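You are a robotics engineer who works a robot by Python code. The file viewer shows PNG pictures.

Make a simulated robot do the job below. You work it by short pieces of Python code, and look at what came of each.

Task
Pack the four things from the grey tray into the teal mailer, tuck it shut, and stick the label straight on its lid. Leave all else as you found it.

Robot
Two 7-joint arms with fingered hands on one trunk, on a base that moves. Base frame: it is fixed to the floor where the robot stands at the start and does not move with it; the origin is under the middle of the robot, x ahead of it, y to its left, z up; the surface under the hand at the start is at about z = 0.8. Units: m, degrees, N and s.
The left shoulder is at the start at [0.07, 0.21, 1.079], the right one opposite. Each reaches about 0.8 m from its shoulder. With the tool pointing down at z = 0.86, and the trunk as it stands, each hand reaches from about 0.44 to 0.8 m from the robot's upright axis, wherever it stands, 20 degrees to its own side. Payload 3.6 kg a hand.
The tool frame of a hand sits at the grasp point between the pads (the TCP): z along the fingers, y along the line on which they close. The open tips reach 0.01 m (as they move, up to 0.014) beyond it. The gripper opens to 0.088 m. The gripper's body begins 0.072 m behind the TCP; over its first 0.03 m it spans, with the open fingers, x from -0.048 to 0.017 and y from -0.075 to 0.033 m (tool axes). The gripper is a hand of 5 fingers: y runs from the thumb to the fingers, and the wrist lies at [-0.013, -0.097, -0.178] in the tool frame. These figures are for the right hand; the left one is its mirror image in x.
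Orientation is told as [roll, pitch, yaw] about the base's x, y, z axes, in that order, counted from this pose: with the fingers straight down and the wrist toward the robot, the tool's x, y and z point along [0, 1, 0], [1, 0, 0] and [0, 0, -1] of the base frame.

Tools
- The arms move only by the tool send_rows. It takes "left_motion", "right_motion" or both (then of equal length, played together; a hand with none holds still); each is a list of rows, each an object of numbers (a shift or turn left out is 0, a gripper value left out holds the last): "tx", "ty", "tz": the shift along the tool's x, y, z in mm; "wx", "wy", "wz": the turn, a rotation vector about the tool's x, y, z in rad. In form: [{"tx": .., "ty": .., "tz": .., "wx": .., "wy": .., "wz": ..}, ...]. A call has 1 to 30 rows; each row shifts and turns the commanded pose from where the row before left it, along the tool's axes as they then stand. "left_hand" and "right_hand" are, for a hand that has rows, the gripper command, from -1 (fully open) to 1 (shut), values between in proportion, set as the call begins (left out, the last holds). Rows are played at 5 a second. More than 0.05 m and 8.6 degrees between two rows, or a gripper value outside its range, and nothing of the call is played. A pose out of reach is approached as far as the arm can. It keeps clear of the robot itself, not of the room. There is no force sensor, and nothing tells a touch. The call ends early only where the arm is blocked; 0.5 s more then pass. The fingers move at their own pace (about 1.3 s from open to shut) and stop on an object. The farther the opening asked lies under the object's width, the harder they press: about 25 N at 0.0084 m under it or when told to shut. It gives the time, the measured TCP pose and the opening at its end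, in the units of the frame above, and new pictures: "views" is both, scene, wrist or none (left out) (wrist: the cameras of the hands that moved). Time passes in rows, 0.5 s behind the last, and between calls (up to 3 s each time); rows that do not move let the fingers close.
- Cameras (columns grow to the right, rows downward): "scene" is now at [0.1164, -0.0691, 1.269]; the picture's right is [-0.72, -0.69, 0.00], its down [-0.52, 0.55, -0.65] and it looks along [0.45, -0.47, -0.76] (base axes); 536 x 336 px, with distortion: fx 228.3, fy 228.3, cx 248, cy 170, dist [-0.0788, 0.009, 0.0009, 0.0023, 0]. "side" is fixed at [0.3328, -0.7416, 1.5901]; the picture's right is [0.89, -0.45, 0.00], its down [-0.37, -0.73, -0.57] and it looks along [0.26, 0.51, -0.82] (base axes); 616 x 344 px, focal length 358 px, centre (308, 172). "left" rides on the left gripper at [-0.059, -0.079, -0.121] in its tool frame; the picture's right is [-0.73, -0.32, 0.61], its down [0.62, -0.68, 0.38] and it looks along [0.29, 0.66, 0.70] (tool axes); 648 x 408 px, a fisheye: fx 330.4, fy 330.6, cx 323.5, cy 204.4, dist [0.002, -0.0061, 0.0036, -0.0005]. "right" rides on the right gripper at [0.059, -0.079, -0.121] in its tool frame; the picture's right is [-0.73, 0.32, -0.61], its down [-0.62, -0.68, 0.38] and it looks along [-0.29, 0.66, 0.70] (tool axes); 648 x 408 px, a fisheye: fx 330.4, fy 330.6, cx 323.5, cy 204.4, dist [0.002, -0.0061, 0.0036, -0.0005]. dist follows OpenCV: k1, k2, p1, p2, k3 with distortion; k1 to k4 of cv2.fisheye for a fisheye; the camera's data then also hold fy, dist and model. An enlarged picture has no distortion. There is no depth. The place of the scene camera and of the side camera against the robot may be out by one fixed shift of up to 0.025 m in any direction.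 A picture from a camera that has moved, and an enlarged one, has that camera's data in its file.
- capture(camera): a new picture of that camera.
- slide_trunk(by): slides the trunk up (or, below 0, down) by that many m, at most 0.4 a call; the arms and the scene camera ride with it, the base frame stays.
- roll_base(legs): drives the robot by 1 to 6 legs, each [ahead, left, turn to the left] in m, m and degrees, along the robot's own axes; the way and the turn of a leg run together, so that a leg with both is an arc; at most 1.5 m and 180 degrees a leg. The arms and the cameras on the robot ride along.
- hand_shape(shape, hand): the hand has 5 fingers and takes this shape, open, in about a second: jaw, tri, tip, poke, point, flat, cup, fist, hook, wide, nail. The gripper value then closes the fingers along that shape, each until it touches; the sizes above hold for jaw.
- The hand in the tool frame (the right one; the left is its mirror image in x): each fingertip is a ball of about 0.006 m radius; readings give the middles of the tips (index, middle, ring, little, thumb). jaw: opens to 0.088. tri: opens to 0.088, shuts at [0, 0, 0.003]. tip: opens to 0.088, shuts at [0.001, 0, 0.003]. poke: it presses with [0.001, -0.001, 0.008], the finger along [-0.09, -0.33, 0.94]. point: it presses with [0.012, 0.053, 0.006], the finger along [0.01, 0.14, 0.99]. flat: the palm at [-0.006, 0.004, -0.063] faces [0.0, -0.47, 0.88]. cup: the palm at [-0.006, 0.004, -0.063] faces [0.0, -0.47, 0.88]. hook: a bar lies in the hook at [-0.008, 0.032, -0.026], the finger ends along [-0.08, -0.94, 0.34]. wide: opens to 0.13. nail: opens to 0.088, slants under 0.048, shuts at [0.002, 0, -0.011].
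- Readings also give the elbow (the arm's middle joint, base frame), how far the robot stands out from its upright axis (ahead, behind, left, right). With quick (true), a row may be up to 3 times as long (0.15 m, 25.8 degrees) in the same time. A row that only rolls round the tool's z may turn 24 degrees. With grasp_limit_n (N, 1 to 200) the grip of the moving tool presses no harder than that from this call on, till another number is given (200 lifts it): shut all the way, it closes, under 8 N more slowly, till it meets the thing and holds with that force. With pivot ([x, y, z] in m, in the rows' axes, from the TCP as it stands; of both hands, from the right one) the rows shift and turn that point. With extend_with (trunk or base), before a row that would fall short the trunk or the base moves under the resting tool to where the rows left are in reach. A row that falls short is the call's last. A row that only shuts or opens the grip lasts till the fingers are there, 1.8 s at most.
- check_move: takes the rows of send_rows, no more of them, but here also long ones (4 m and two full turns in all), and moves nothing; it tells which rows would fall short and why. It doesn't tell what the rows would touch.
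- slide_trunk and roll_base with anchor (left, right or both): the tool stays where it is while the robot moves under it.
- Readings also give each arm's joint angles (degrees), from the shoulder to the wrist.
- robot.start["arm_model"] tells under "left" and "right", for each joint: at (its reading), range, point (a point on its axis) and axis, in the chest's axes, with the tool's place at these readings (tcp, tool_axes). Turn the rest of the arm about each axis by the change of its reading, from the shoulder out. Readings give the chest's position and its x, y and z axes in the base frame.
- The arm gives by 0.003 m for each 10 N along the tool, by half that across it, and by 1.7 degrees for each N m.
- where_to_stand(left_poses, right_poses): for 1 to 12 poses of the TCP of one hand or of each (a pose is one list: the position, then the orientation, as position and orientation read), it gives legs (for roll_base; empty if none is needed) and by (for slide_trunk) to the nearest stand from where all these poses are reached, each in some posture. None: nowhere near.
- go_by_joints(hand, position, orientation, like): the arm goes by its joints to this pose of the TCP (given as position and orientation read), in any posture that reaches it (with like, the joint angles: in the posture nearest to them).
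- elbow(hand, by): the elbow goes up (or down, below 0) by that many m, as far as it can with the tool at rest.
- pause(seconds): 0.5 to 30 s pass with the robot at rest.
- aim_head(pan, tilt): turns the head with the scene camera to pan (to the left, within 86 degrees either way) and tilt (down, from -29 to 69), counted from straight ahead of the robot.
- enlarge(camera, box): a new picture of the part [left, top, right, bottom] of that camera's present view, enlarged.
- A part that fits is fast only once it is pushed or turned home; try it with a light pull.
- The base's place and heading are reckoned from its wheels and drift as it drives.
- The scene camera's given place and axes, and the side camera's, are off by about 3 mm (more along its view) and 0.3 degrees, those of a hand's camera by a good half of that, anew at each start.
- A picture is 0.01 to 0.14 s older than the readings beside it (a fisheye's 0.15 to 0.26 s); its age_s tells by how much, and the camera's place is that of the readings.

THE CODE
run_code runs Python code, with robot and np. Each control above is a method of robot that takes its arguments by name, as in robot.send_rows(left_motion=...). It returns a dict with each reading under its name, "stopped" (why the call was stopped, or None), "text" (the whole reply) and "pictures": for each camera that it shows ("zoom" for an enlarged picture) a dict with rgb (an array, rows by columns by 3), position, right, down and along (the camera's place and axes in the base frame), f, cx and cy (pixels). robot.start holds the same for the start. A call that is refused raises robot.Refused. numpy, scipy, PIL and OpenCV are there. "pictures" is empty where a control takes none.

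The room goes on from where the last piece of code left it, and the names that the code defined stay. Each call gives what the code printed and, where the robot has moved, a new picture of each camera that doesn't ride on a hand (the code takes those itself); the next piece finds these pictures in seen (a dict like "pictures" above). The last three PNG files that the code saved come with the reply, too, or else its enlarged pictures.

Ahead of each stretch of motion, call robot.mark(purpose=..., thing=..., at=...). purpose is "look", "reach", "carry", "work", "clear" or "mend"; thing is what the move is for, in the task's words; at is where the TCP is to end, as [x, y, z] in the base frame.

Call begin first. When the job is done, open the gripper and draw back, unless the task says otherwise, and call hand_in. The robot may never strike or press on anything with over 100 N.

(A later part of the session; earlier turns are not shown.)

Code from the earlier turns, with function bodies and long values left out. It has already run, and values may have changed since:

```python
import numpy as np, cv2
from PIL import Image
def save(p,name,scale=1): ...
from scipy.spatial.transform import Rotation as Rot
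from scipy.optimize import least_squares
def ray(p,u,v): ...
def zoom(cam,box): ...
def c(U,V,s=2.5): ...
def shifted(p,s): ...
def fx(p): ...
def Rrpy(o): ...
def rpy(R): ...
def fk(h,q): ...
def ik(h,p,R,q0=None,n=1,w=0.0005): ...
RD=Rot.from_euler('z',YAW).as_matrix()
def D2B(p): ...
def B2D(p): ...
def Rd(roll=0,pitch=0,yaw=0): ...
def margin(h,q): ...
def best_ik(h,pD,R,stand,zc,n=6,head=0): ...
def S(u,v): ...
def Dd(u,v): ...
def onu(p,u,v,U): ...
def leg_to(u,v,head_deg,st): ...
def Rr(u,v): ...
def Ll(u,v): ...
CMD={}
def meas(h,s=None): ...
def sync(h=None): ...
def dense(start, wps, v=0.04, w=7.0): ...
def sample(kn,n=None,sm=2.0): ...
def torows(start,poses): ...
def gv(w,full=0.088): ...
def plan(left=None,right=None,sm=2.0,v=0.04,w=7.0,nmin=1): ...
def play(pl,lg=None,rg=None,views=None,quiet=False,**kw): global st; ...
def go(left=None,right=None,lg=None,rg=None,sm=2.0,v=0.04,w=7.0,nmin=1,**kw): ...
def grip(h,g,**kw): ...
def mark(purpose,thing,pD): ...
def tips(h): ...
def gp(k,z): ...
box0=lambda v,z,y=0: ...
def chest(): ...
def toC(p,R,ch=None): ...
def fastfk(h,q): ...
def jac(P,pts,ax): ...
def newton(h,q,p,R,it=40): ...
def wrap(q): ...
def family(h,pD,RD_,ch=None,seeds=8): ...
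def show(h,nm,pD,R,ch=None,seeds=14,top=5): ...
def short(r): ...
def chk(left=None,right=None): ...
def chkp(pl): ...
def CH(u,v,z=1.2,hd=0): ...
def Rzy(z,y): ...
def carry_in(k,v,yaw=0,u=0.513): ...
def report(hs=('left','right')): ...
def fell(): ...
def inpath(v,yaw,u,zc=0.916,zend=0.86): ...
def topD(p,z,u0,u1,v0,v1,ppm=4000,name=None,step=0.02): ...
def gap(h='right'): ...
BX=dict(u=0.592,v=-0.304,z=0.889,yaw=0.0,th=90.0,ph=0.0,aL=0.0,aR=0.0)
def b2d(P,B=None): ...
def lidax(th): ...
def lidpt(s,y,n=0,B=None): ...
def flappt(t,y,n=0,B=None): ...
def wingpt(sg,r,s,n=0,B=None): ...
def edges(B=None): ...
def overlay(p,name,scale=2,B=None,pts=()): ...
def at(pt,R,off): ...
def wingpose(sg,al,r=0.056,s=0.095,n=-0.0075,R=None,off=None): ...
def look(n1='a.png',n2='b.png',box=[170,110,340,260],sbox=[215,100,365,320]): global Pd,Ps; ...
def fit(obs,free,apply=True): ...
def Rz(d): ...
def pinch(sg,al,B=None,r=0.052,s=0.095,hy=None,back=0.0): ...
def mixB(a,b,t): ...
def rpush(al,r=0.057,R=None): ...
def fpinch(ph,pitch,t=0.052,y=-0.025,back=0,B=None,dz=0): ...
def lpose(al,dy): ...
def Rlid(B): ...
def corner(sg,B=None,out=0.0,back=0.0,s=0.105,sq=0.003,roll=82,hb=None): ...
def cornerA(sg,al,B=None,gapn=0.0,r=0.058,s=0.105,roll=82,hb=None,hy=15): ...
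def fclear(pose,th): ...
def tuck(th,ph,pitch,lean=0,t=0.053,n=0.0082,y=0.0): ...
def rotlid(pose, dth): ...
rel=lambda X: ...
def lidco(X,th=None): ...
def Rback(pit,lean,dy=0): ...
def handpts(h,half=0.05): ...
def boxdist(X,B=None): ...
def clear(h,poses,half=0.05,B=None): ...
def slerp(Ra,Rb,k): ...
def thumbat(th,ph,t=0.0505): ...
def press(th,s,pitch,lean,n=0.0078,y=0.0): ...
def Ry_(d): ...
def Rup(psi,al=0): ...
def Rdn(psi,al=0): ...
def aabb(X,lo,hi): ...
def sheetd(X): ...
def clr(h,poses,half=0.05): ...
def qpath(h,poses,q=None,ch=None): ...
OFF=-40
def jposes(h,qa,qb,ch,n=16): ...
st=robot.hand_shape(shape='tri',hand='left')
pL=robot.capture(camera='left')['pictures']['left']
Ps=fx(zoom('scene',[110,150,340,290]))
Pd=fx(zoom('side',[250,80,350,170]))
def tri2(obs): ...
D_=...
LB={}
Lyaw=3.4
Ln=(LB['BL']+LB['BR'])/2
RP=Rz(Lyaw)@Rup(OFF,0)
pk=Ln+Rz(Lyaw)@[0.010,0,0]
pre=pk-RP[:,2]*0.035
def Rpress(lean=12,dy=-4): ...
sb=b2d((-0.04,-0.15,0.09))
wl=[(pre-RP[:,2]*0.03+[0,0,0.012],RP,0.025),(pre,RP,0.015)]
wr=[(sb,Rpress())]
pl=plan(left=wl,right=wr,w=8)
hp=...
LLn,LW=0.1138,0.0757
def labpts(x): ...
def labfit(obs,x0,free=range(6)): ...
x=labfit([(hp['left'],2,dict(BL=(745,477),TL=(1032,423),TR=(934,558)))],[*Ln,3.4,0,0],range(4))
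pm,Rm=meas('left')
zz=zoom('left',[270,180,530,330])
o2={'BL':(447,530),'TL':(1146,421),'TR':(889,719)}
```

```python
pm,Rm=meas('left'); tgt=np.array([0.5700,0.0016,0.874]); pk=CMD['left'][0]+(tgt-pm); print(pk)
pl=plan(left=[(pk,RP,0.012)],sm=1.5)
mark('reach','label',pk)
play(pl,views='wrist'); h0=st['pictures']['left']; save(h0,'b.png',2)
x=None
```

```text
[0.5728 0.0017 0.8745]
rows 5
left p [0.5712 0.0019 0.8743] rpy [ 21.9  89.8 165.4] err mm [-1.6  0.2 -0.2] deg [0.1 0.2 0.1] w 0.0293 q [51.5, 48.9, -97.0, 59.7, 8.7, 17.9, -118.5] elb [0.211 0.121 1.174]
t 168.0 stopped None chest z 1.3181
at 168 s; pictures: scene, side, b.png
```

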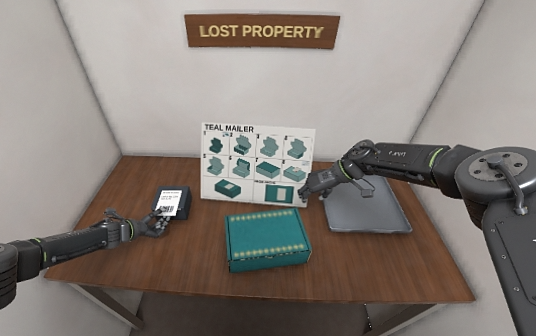

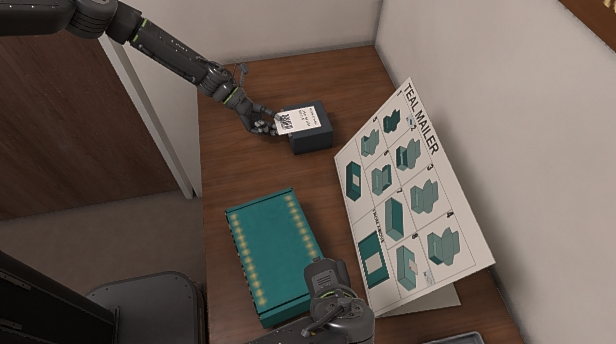

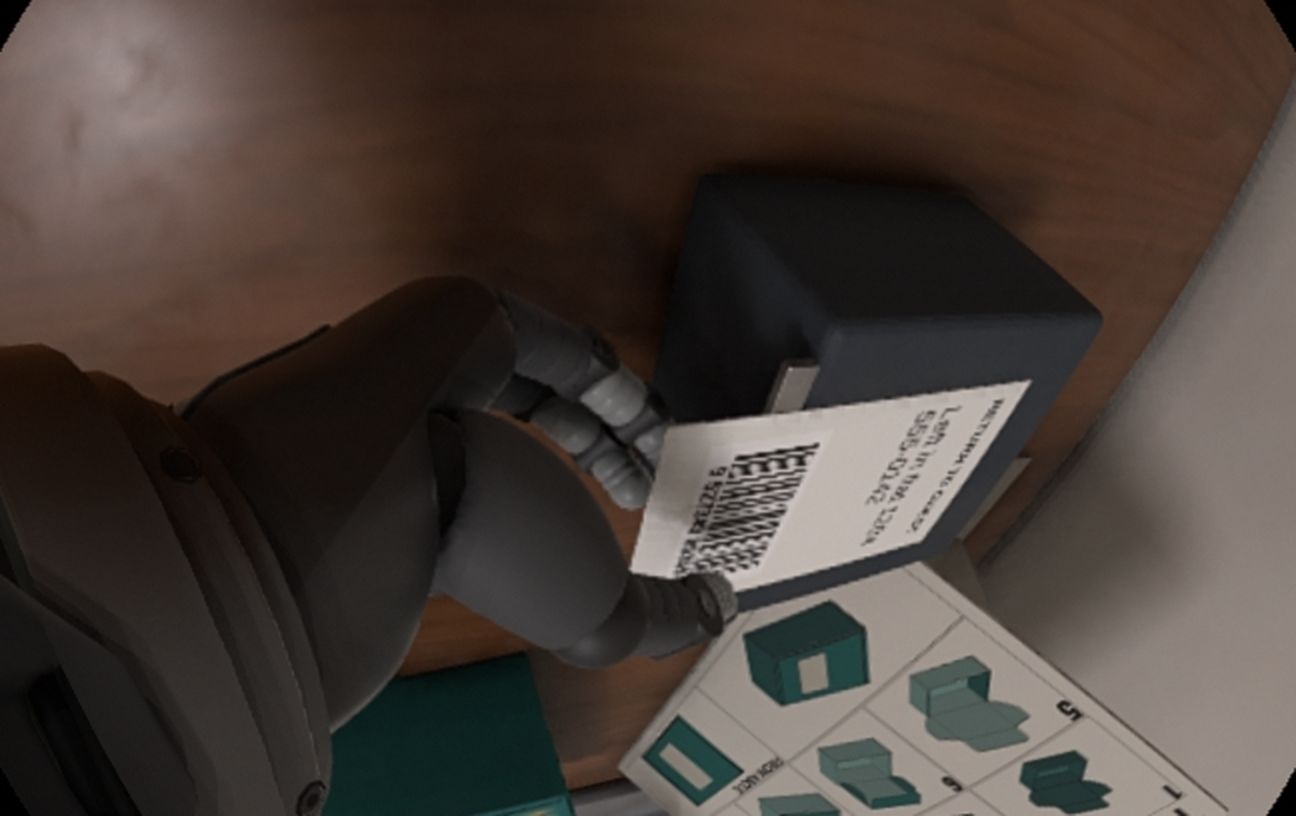

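```python
x=labfit([(h0,2,dict(BL=(668,427),TL=(1031,380),TR=(921,541)))],[*Ln,3.4,0,0],range(4))
dep=(tips('left')-x[:3])@Rz(x[3]); print(dep.round(4))
if dep[1,0]>0.002 and dep[0,0]<0.018:
    grip('left',1,grasp_limit_n=10,views='wrist'); h1=st['pictures']['left']; print(np.array(st['left_fingertips']))
    zz=zoom('left',[270,150,530,330]); save(zz,'a.png',2)
    Pd=fx(zoom('side',[230,80,340,170])); save(Pd,'b.png',2.2)
```

```text
[0.5639 0.0002 0.8728] [3.1 0.  0. ] [0.1 0.1 0.1]
[[ 0.0136  0.0048 -0.0187]
 [ 0.005  -0.007  -0.0185]
 [-0.0424  0.0155  0.0082]
 [-0.0522  0.0114  0.0082]
 [ 0.009   0.0001  0.0222]]
rows 1
left p [0.5712 0.0019 0.8744] rpy [ 14.5  89.9 158. ] err mm [-1.6  0.2 -0.1] deg [0.  0.1 0.1] w 0.0 q [51.6, 48.9, -97.0, 59.7, 8.7, 17.8, -118.5] elb [0.211 0.121 1.174]
t 170.0 stopped None chest z 1.3181
[[-0.0071  0.0023  0.0026]
 [ 0.0065  0.0017  0.0033]
 [ 0.0206 -0.0057 -0.0477]
 [ 0.0309 -0.0066 -0.0535]
 [ 0.0005 -0.0071  0.0015]]
at 170 s; pictures: scene, side, a.png, b.png
```

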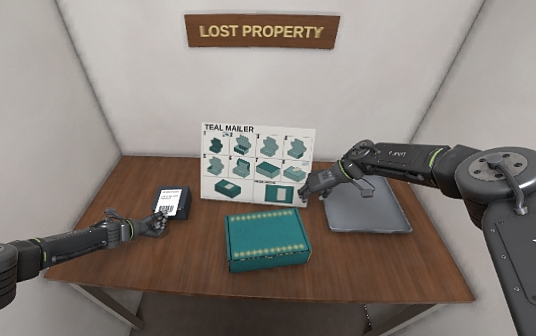

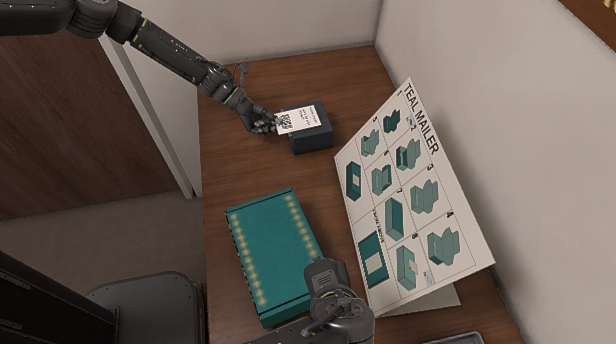

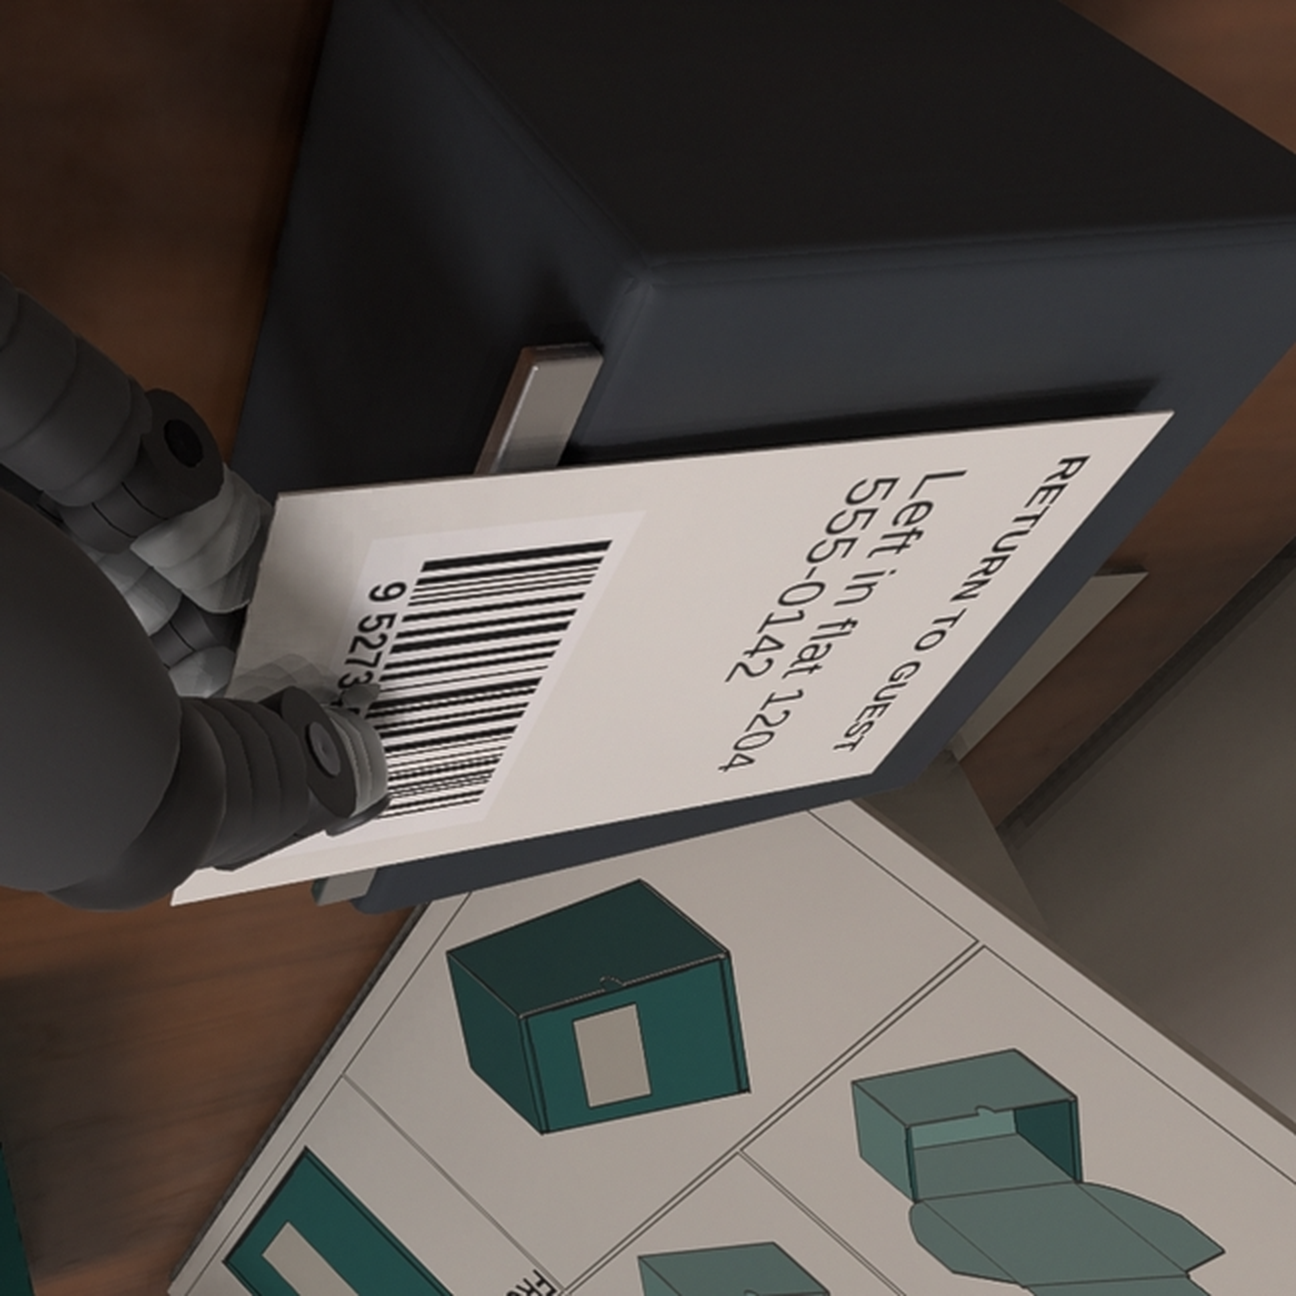

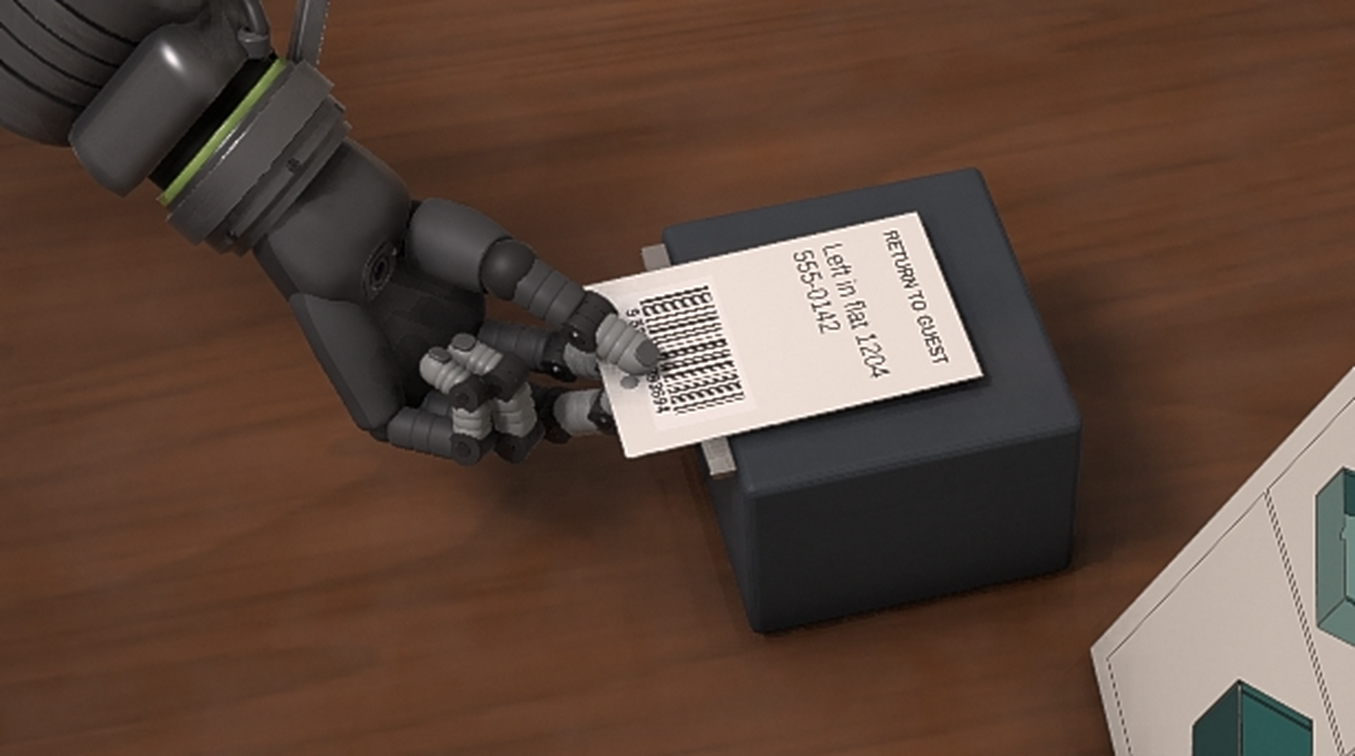

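```python
x=labfit([(zz,2,dict(BL=(280,492),TL=(1174,411),TR=(872,772),BR=(172,905)))],x)
xs=labfit([(Pd,2.2,dict(BL=(583,285),TL=(916,212),TR=(984,376),BR=(626,458)))],x)
pm,Rm=meas('left'); _,RLab=labpts(x)
GP=Rm.T@(x[:3]-pm); GR=Rm.T@RLab; print('near edge in tool',GP.round(4))
def place(tilt,h,du=0,dv=0,dyaw=0):
    # hand pose that puts the label's far edge over its place, h above the lid
    R=Rz(BX['yaw']+dyaw)@Ry_(tilt); far=b2d((-0.0218+du,-0.020+dv,0.001+h)); near=far-R@[LLn,0,0]
    Rh_=R@GR.T; return (near-Rh_@GP,Rh_)
for tl in (18,22,26):
    P_=place(tl,0); print(tl,rel(P_[0]),'clear',clr('left',[P_],0.007).T,clear('left',[P_],0.007))
hov=place(22,0.03)
p_=CMD['left'][0]
wl=[(p_+[-0.012,0,0.022],None,0.012),(p_+[-0.06,-0.06,0.07],slerp(RP,hov[1],0.15),0.03),(hov[0]+[-0.005,0.07,0.025],slerp(RP,hov[1],0.85),0.035),hov+(0.025,)]
pl=plan(left=wl,sm=2.5); print(len(pl['left'])); print(clr('left',pl['left'],0.007)); print(qpath('left',pl['left'])[::3]); chkp(pl)
print('label low point',[round(min((p+R@(GP+GR@np.array(v)))[2] for v in [(0,.038,0),(0,-.038,0),(.114,.038,0),(.114,-.038,0)]),3) for p,R in pl['left']])
```

```text
[0.5643 0.0002 0.8724] [ 3.4 -2.3  0.2] [0.1 0.1 0.1 0.1]
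[0.5644 0.0112 0.8743] [ 2.8 -2.6 -0.5] [1.  0.9 0.8 0.8]
near edge in tool [ 0.0054  0.002  -0.0045]
18 [-0.1229 -0.0187  0.0356] clear [[ -5 253 230  67]] [(-5, 3, 67)]
22 [-0.1202 -0.0187  0.0426] clear [[  0 252 232  77]] [(2, 5, 77)]
26 [-0.1171 -0.0187  0.0494] clear [[  7 250 233  87]] [(5, 5, 87)]
18
[[180 180 178 169 156 142 123  99  70  46  36  36  41  42  38  32  28  26]
 [-18 -13  -6   8  29  50  66  86 112 140 171 203 232 246 255 262 267 269]
 [134 140 151 167 187 205 219 227 234 241 248 255 261 262 258 252 248 247]
 [  8  14  24  38  53  68  80  88  95 102 109 117 123 124 120 113 109 107]]
[[  52   49  -97   61    9   17 -119    1]
 [  55   57  -99   76    8    9 -117    1]
 [  65   61 -108   99   11   -9 -112    1]
 [  71   52 -111  110   20  -27 -108    1]
 [  73   37 -108  112   29  -42 -102    1]
 [  71   23 -106  103   35  -46  -99    1]]
every row is in reach
label low point [np.float64(0.874), np.float64(0.881), np.float64(0.891), np.float64(0.904), np.float64(0.92), np.float64(0.933), np.float64(0.94), np.float64(0.942), np.float64(0.944), np.float64(0.945), np.float64(0.946), np.float64(0.948), np.float64(0.948), np.float64(0.945), np.float64(0.937), np.float64(0.927), np.float64(0.921), np.float64(0.919)]
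at 170 s; pictures: scene, side
```

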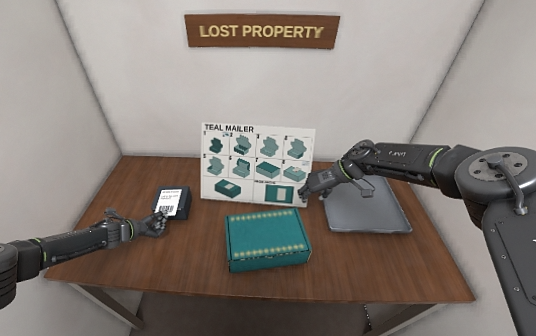

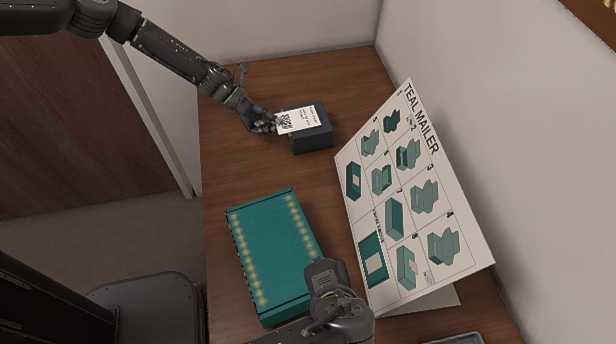

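```python
mark('carry','label',place(22,0)[0])
play(pl,views='wrist'); print(np.array(st['left_fingertips']))
zl=zoom('left',[250,100,560,400]); save(zl,'a.png',2)
zr=zoom('right',[60,0,380,300]); save(zr,'b.png',2)
Ps=fx(zoom('scene',[190,185,320,280])); save(Ps,'c.png',2.5)
```

```text
rows 18
left p [ 0.4756 -0.3688  0.9608] rpy [  40.7   65.4 -168.3] err mm [ 1.9 -1.5  0.2] deg [-0.2  0.2  0. ] w 0.0 q [69.4, 20.1, -104.5, 99.5, 35.8, -46.4, -99.9] elb [ 0.313 -0.012  1.205]
t 174.1 stopped None chest z 1.3165
[[-0.0084  0.0023  0.004 ]
 [ 0.0061  0.0005  0.0032]
 [ 0.0212 -0.0044 -0.0548]
 [ 0.0308 -0.0056 -0.0594]
 [-0.0011 -0.0073  0.0017]]
at 174 s; pictures: scene, side, a.png, b.png, c.png
```

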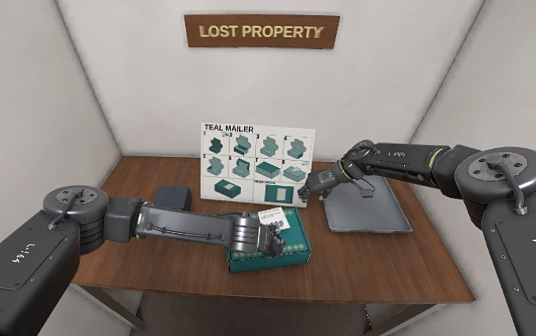

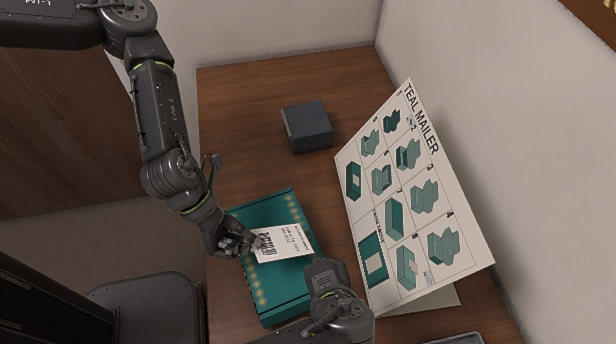

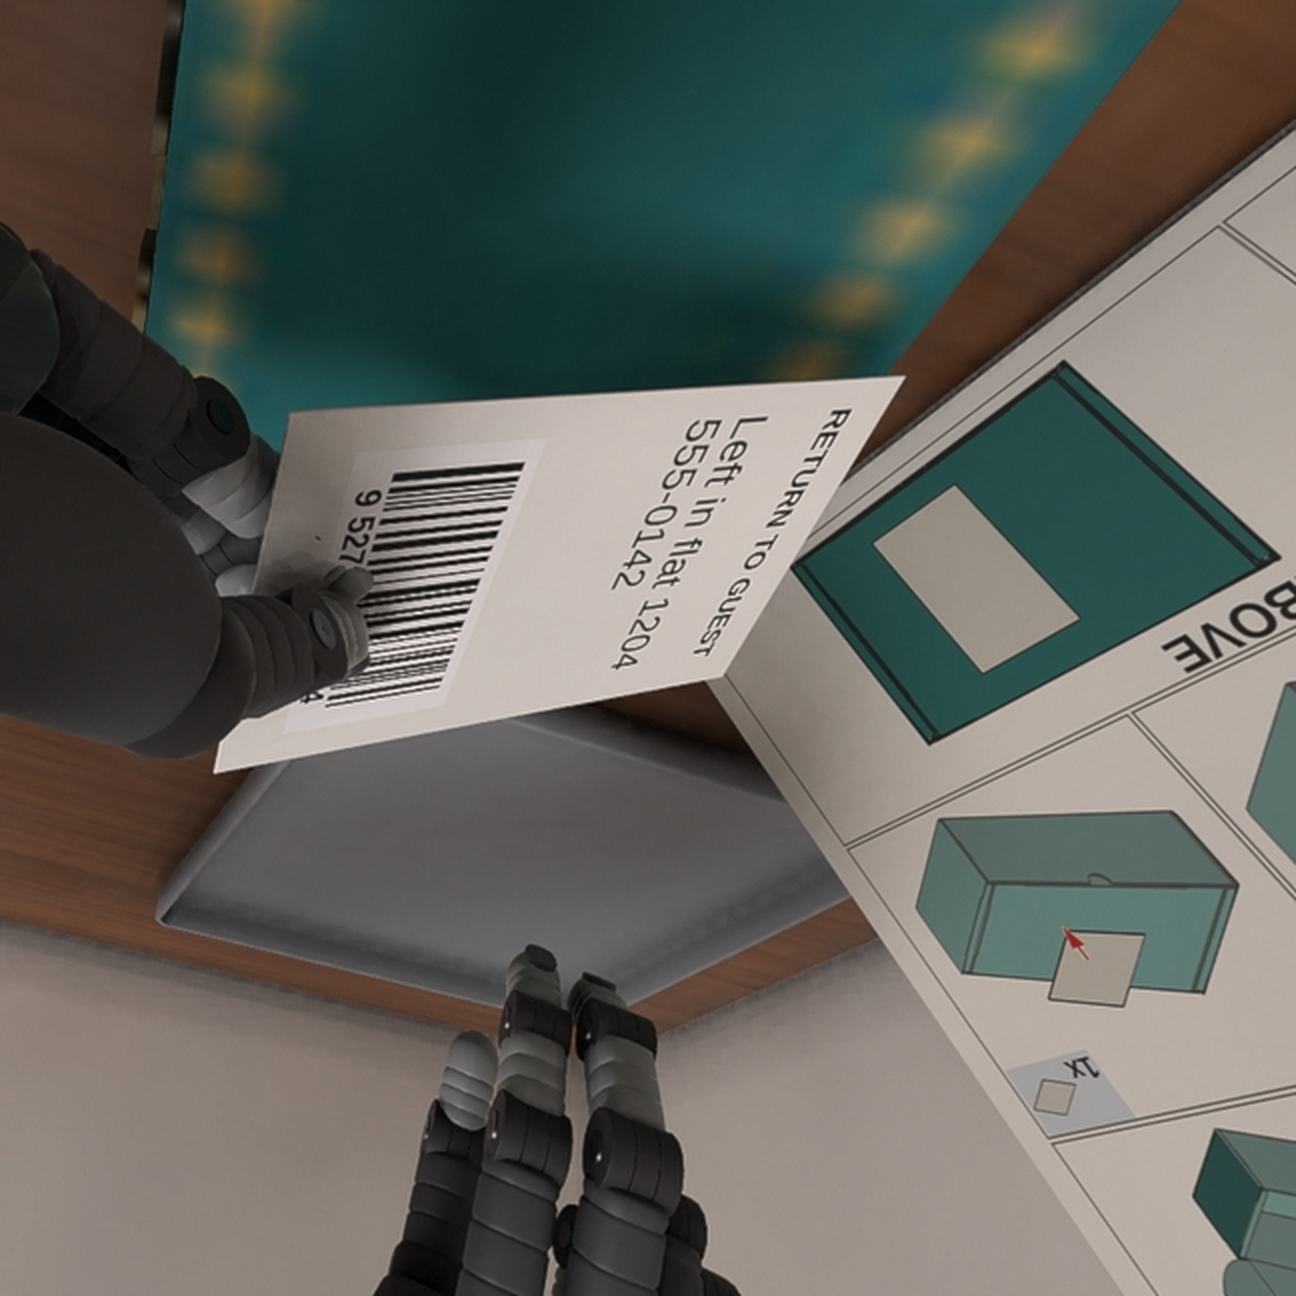

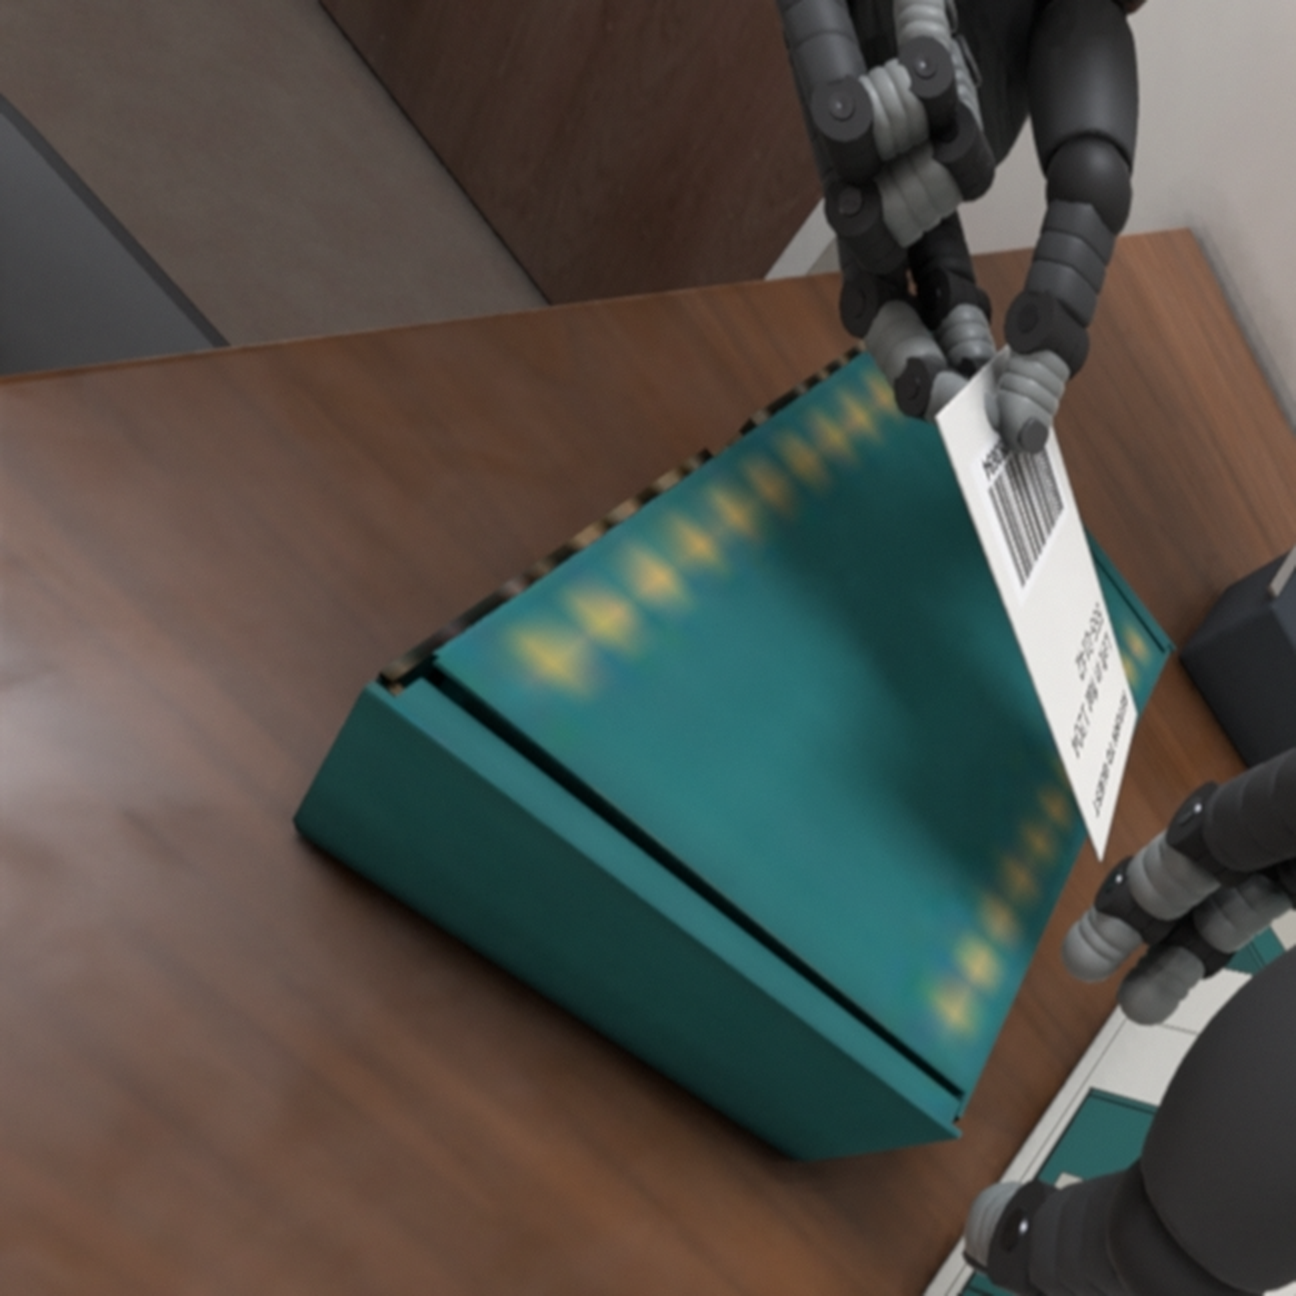

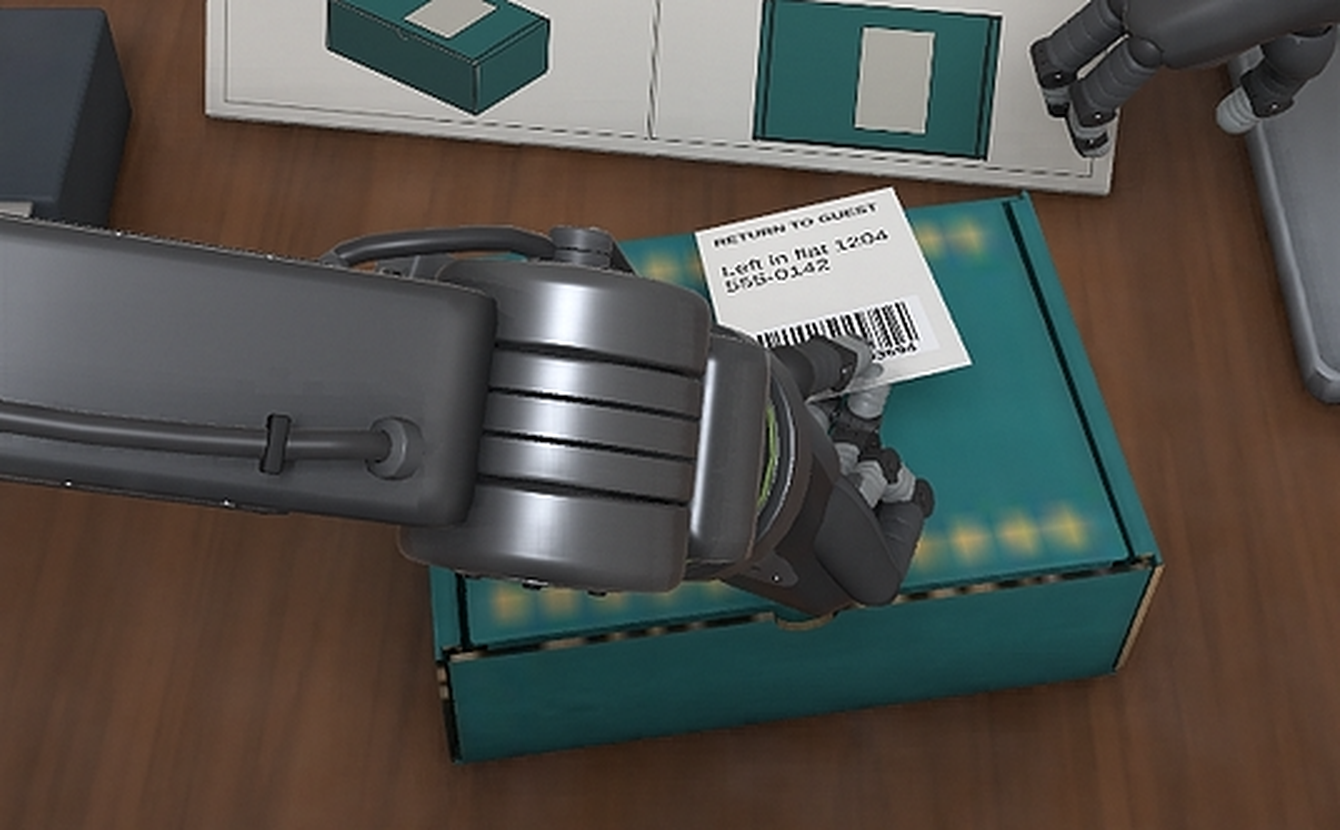

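```python
Pd=fx(zoom('side',[215,180,345,335])); save(Pd,'a.png',2.2)
Pd2=fx(zoom('side',[240,215,325,275])); save(Pd2,'b.png',2.2)
fl=robot.capture(camera='left')['pictures']['left']; overlay(fl,'c.png',2)
```

```text
at 174 s; pictures: a.png, b.png, c.png
```

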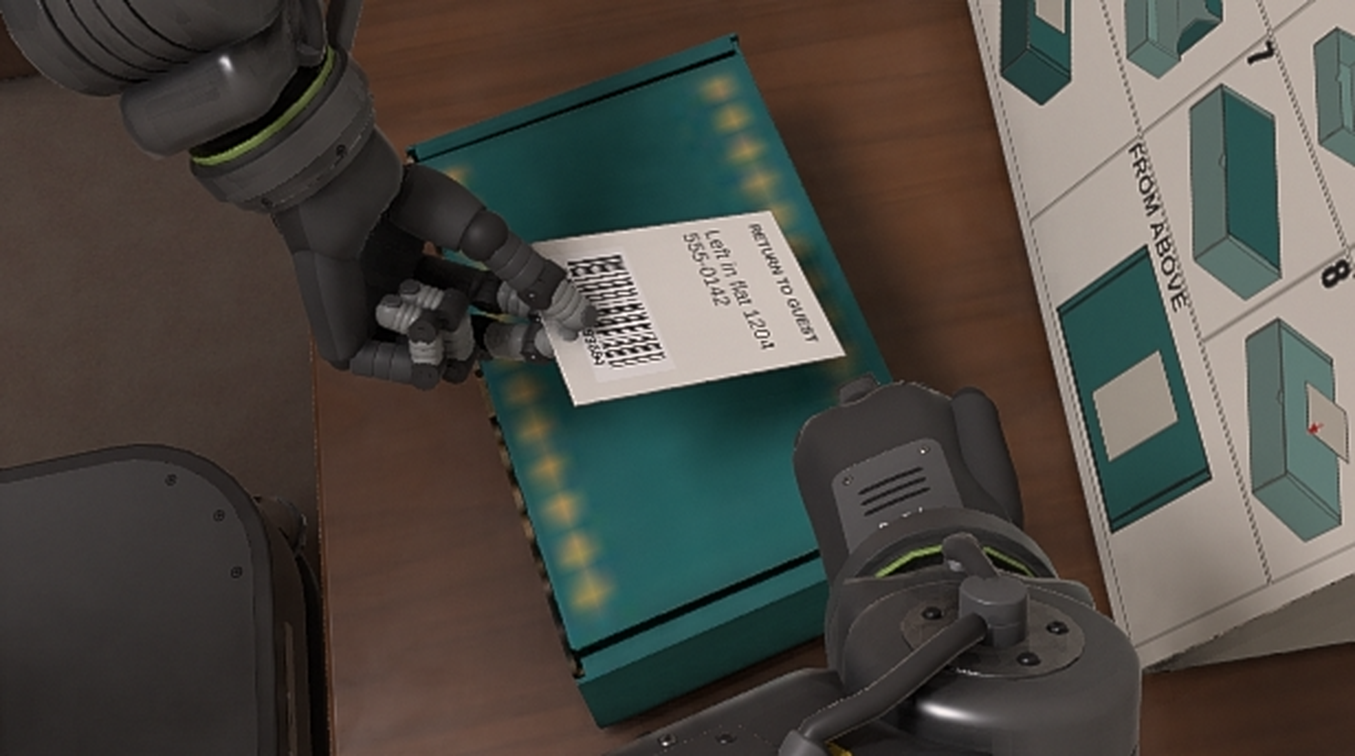

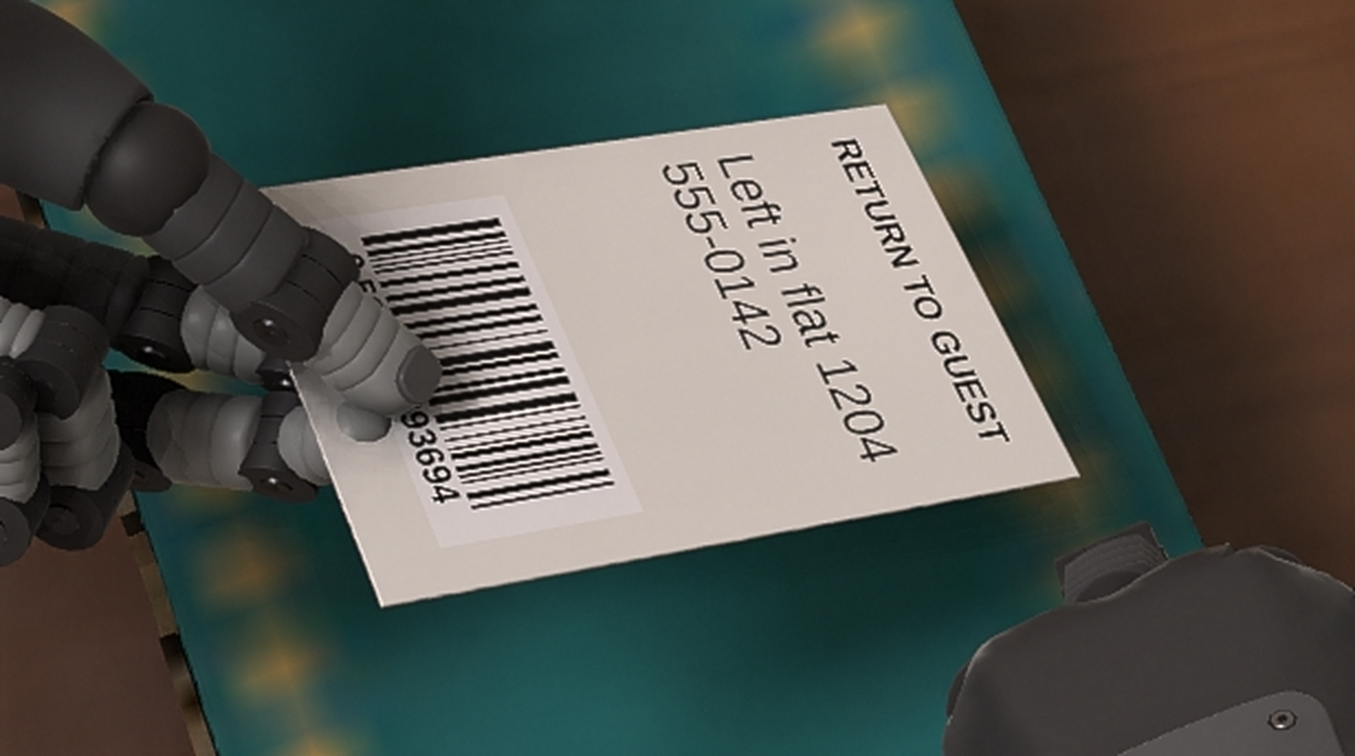

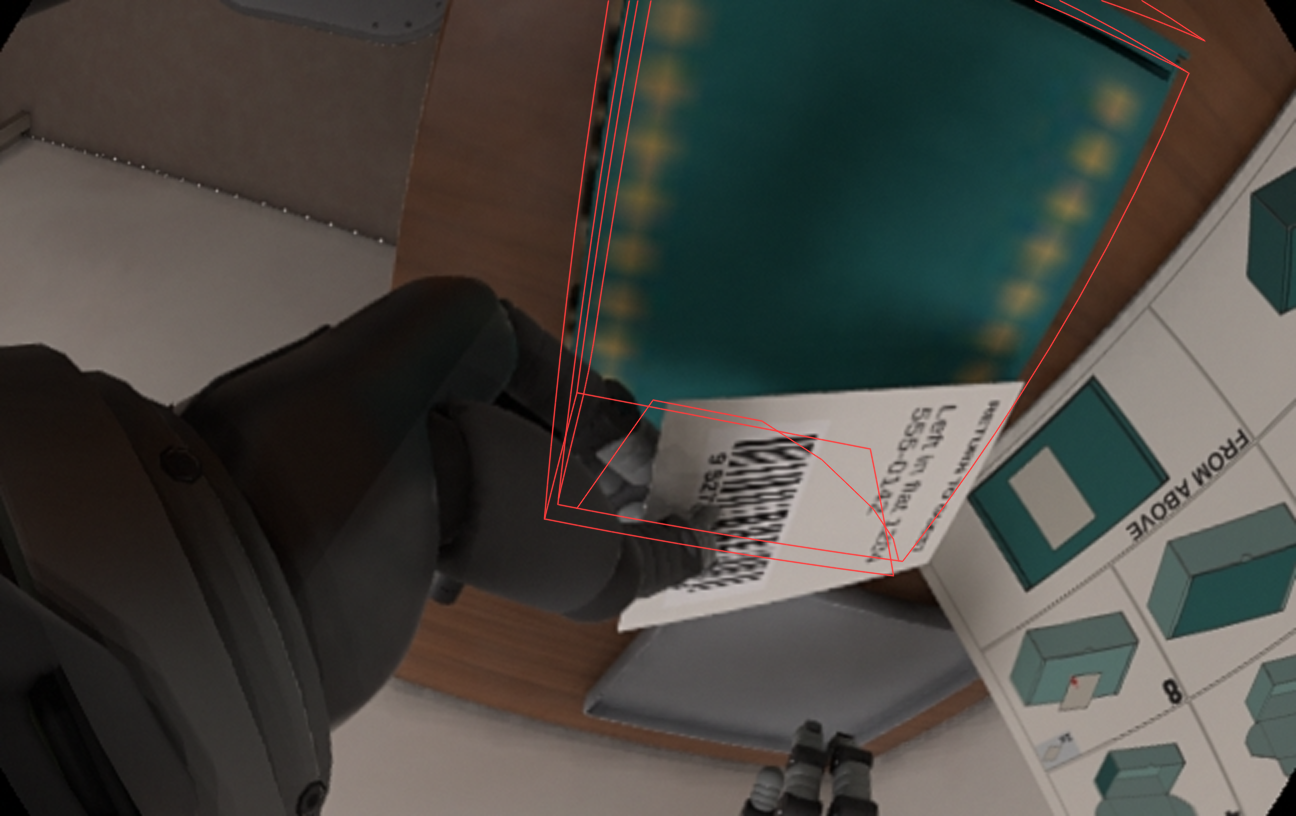

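```python
def bundle(obs,x0,lines=()):
    cams=sorted({o[0] for o in obs})
    def un(y):
        B=dict(BX,u=y[0],v=y[1],z=y[2],yaw=y[3]); dims=y[4:7]; L=y[7:13]; C={k:y[13+6*i:19+6*i] for i,k in enumerate(cams)}; return B,dims,L,C
    def feat(k,B,dims,P_):
        if k.startswith('l'): return P_[k[1:]]
        return b2d(((0.001-dims[0]) if k[0]=='F' else 0.001,dims[1]/2*(1 if k[1]=='L' else -1),0 if k[2]=='t' else -dims[2]),B)
    def f(y,rep=False):
        B,dims,L,C=un(y); P_,_=labpts(L); out=[]; r_={}
        for cam,p,sc,d in obs:
            for k,uv in d.items():
                o,dd=ray(p,*c(*uv,sc)); o=B2D(o)+C[cam][:3]; dd=Rot.from_rotvec(np.radians(C[cam][3:])).apply(RD.T@dd)
                X=feat(k,B,dims,P_)-o; e=(X-dd*(X@dd))*1000; r_[cam[:2]+':'+k]=round(float(np.linalg.norm(e)),1); out+=list(e/(0.5 if k[0]=='l' else 1.0))
        for cam,p,sc,urel,pts in lines:
            for uv in pts:
                o,dd=ray(p,*c(*uv,sc)); o=B2D(o)+C[cam][:3]; dd=Rot.from_rotvec(np.radians(C[cam][3:])).apply(RD.T@dd)
                a_=b2d((urel,0,0),B); n_=np.cross(dd,Rz(B['yaw'])[:,1]); out.append((a_-o)@n_/np.linalg.norm(n_)*1000/1.5)
        for k in cams: out+=list(C[k][:3]/(0.0025 if k=='left' else 0.004))+list(C[k][3:]/0.4)
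        out+=list((dims-[0.159,0.247,0.082])/0.002)
        return r_ if rep else np.array(out)
    y0=np.r_[BX['u'],BX['v'],BX['z'],BX['yaw'],0.159,0.247,0.082,x0,np.zeros(6*len(cams))]
    s=least_squares(f,y0,x_scale=np.r_[.003,.003,.003,1,.003,.003,.003,.003,.003,.003,1,1,1,np.tile([.003,.003,.003,.3,.3,.3],len(cams))])
    B,dims,L,C=un(s.x); print({k:round(float(B[k]),4) for k in ('u','v','z','yaw')},dims.round(4)); print(f(s.x,True)); print({k:(np.r_[v[:3]*1000,v[3:]]).round(1).tolist() for k,v in C.items()})
    P_,RLb=labpts(L); rl={k:((v-b2d((0,0,0),B))@Rz(B['yaw'])).round(4) for k,v in P_.items()}; print(rl,'yaw',round(L[3]-B['yaw'],2),'tilt',L[4].round(1),'roll',L[5].round(1))
    return B,dims,L,C
pm,Rm=meas('left'); x0=np.r_[pm+Rm@GP,BX['yaw'],22,0]
ob=[('left',zl,2,dict(lBL=(291,412),lTL=(905,376),lTR=(722,677),lBR=(214,772))),('left',fl,2,dict(BLt=(1187,55))),
    ('right',zr,2,dict(lBR=(936,417),lBL=(1003,348),lTR=(1101,860),lTL=(1137,715),FRt=(368,684),FRb=(294,822),BRt=(962,1135),BRb=(797,1162),BLt=(1173,648))),
    ('scene',Ps,2.5,dict(lTL=(695,233),lTR=(892,187),lBR=(971,364),FLt=(436,655),FLb=(456,762),FRt=(1163,566),FRb=(1121,669),BRt=(1027,191))),
    ('side',Pd2,2.2,dict(lTL=(885,104),lTR=(1079,476),lBR=(381,607))),('side',Pd,2.2,dict(FLt=(407,150),BLt=(735,35),FRt=(578,684),FRb=(599,727)))]
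B1,dims,L1,C1=bundle(ob,x0)
xl=labfit([(zl,2,dict(BL=(291,412),TL=(905,376),TR=(722,677),BR=(214,772)))],x0); print(x0.round(4))
```

```text
{'u': 0.5903, 'v': -0.331, 'z': 0.8846, 'yaw': 10.5331} [0.1597 0.2488 0.0822]
{'le:lBL': 0.6, 'le:lTL': 0.3, 'le:lTR': 0.6, 'le:lBR': 0.1, 'le:BLt': 0.4, 'ri:lBR': 1.6, 'ri:lBL': 2.7, 'ri:lTR': 0.4, 'ri:lTL': 1.8, 'ri:FRt': 0.8, 'ri:FRb': 1.0, 'ri:BRt': 0.9, 'ri:BRb': 1.4, 'ri:BLt': 0.3, 'sc:lTL': 0.3, 'sc:lTR': 0.8, 'sc:lBR': 0.6, 'sc:FLt': 1.8, 'sc:FLb': 0.7, 'sc:FRt': 0.8, 'sc:FRb': 0.8, 'sc:BRt': 1.5, 'si:lTL': 0.4, 'si:lTR': 0.7, 'si:lBR': 0.2, 'si:FLt': 0.6, 'si:BLt': 0.3, 'si:FRt': 0.5, 'si:FRb': 0.6}
{'left': [-2.2, 2.5, 1.8, -0.2, -0.6, -0.0], 'right': [6.5, -2.6, -4.4, 0.4, 0.6, -0.1], 'scene': [-1.0, -1.0, -1.5, -0.1, -0.1, -0.2], 'side': [0.1, -2.9, 1.3, -0.4, 0.0, -0.0]}
{'BL': array([-0.1287,  0.0208,  0.0738]), 'BR': array([-0.1263, -0.0538,  0.0866]), 'TL': array([-0.0229,  0.0171,  0.032 ]), 'TR': array([-0.0205, -0.0575,  0.0448])} yaw -2.01 tilt 21.5 roll -10.5
[ 0.4692 -0.3724  0.963 ] [ 8.6 22.6 -9.6] [0.1 0.1 0.1 0.1]
[ 0.4689 -0.3714  0.9619 10.92   22.      0.    ]
at 174 s; pictures: none, as the robot has not moved
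```

```python
BXR=dict(BX); 
def fitR():
    B0=dict(BX); fit([(zr,2,dict(FRt=(368,684),FRb=(294,822),BRt=(962,1135),BRb=(797,1162),BLt=(1173,648)))],['u','v','z','yaw']); out=dict(BX); BX.update(B0); return out
BXR=fitR()
BX.update({k:float(B1[k]) for k in ('u','v','z','yaw')})
pc,Rc=CMD['left']; _,RLab=labpts(L1); GP=Rc.T@(L1[:3]-pc); GR=Rc.T@RLab
def place(tilt,h,du=0,dv=0,dyaw=0):
    R=Rz(BX['yaw']+dyaw)@Ry_(tilt); far=b2d((-0.0222+du,-0.020+dv,h)); near=far-R@[LLn,0,0]
    Rh_=R@GR.T; return (near-Rh_@GP,Rh_)
kn_=np.array([[-0.006,0.027,-0.03,.008],[0.008,0.027,-0.03,.008],[-0.008,0.03,-0.05,.009],[0.008,0.03,-0.05,.009],[-0.008,0.028,-0.075,.012],[0.009,0.028,-0.075,.012],[0.022,0.026,-0.035,.008],[0.035,0.024,-0.045,.008]])
for tl in (16,19,22):
    P_=place(tl,0); X=rel(P_[0]+kn_[:,:3]@P_[1].T); print(tl,rel(P_[0]),np.c_[X[:,0],X[:,2]-kn_[:,3]].round(3).tolist())
ft=np.array(st['right_fingertips']); print(ft)
RPn=Rpress(12,-4); print('index, middle, thumb against the TCP',((ft[[0,1,4]]@RPn.T)@Rz(BX['yaw'])).round(4))
# joints of the left fingers, seen from two sides
print(rel(tri2([(zr,2,(857,300)),(Pd2,2.2,(140,478))])[0]),rel(tri2([(zr,2,(912,393)),(Pd2,2.2,(283,487))])[0]),rel(tips('left')[1]))
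```

```text
{'u': 0.5849, 'v': -0.3321, 'z': 0.8892, 'yaw': 10.7456, 'th': 0.0, 'ph': 90.0, 'aL': 91.0, 'aR': 91.0}
{'FRt': 0.2, 'FRb': 0.6, 'BRt': 1.0, 'BRb': 0.7, 'BLt': 0.7}
16 [-0.1249 -0.0173  0.0283] [[-0.152, 0.005], [-0.16, 0.006], [-0.166, 0.008], [-0.175, 0.009], [-0.183, 0.016], [-0.194, 0.017], [-0.172, 0.01], [-0.186, 0.016]]
19 [-0.1232 -0.0173  0.0336] [[-0.151, 0.012], [-0.159, 0.013], [-0.164, 0.016], [-0.174, 0.017], [-0.181, 0.024], [-0.192, 0.026], [-0.171, 0.018], [-0.185, 0.025]]
22 [-0.1213 -0.0173  0.0389] [[-0.149, 0.019], [-0.158, 0.02], [-0.163, 0.023], [-0.173, 0.025], [-0.179, 0.032], [-0.19, 0.035], [-0.169, 0.025], [-0.183, 0.033]]
[[ 0.0069  0.026   0.0047]
 [-0.0071  0.0259  0.0037]
 [-0.022  -0.0067 -0.0462]
 [-0.0307 -0.0071 -0.0518]
 [ 0.     -0.0266  0.0032]]
index, middle, thumb against the TCP [[-0.004   0.0264 -0.0057]
 [ 0.0095  0.0253 -0.0018]
 [-0.0011 -0.0265 -0.0035]]
[-0.1561 -0.0068  0.0662] [-0.1358 -0.0165  0.0682] [-0.1211 -0.0229  0.0764]
at 174 s; pictures: none, as the robot has not moved
```

```python
def Rpress2(lean,dy,pit): return Rz(BXR['yaw'])@Ry_(-lean)@Rd(0,pit,90+dy)
s_=least_squares(lambda a:(((ft[0]-ft[4])@Rpress2(12,*a).T)@Rz(BXR['yaw']))[[0,2]]*1000,[0,0]); print(s_.x)
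RPn=Rpress2(12,*s_.x); offP=(ft[0]+ft[4])/2
def pin(u,z,y=-0.020): return at(b2d((u,y,z),BXR),RPn,offP)
P1=place(19,0.004); Rh1=pin(-0.0325,0.028)
pl=plan(left=[(P1[0]+[0,0,0.012],P1[1],0.012),P1+(0.006,)],right=[(Rh1[0]+Rz(BXR['yaw'])@[0.003,-0.02,0.02],RPn,0.025),Rh1+(0.012,)],w=4); print(len(pl['left']))
if chkp(pl):
    mark('carry','label',place(19,0)[0])
    play(pl); print(np.array(st['left_fingertips']))
    zl=zoom('left',[250,100,560,400]); save(zl,'a.png',2)
    zr=zoom('right',[100,30,420,350]); save(zr,'b.png',2)
    Ps=fx(zoom('scene',[190,185,320,280])); save(Ps,'c.png',2.5)
```

```text
[-7.4703 -1.6335]
9
every row is in reach
rows 9
left p [ 0.4737 -0.3715  0.9227] rpy [ 15.3  66.3 167.1] err mm [ 1.4 -0.9  0.5] deg [0.  0.  0.3] w 0.0 q [69.2, 13.6, -108.8, 92.4, 37.7, -51.3, -103.6] elb [ 0.318 -0.046  1.198]
right p [ 0.5584 -0.359   0.9228] rpy [-11.7  -3.2  94. ] err mm [-0.9 -1.4  1. ] deg [0.  0.2 0.2] w 0.0387 q [82.6, 18.6, -126.6, 58.0, -18.2, 33.7, 76.5] elb [ 0.33  -0.586  1.263]
t 176.2 stopped None chest z 1.3157
[[-0.0084  0.0023  0.004 ]
 [ 0.0061  0.0005  0.0032]
 [ 0.0212 -0.0044 -0.0548]
 [ 0.0308 -0.0056 -0.0594]
 [-0.0011 -0.0073  0.0017]]
at 176 s; pictures: scene, side, a.png, b.png, c.png
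```

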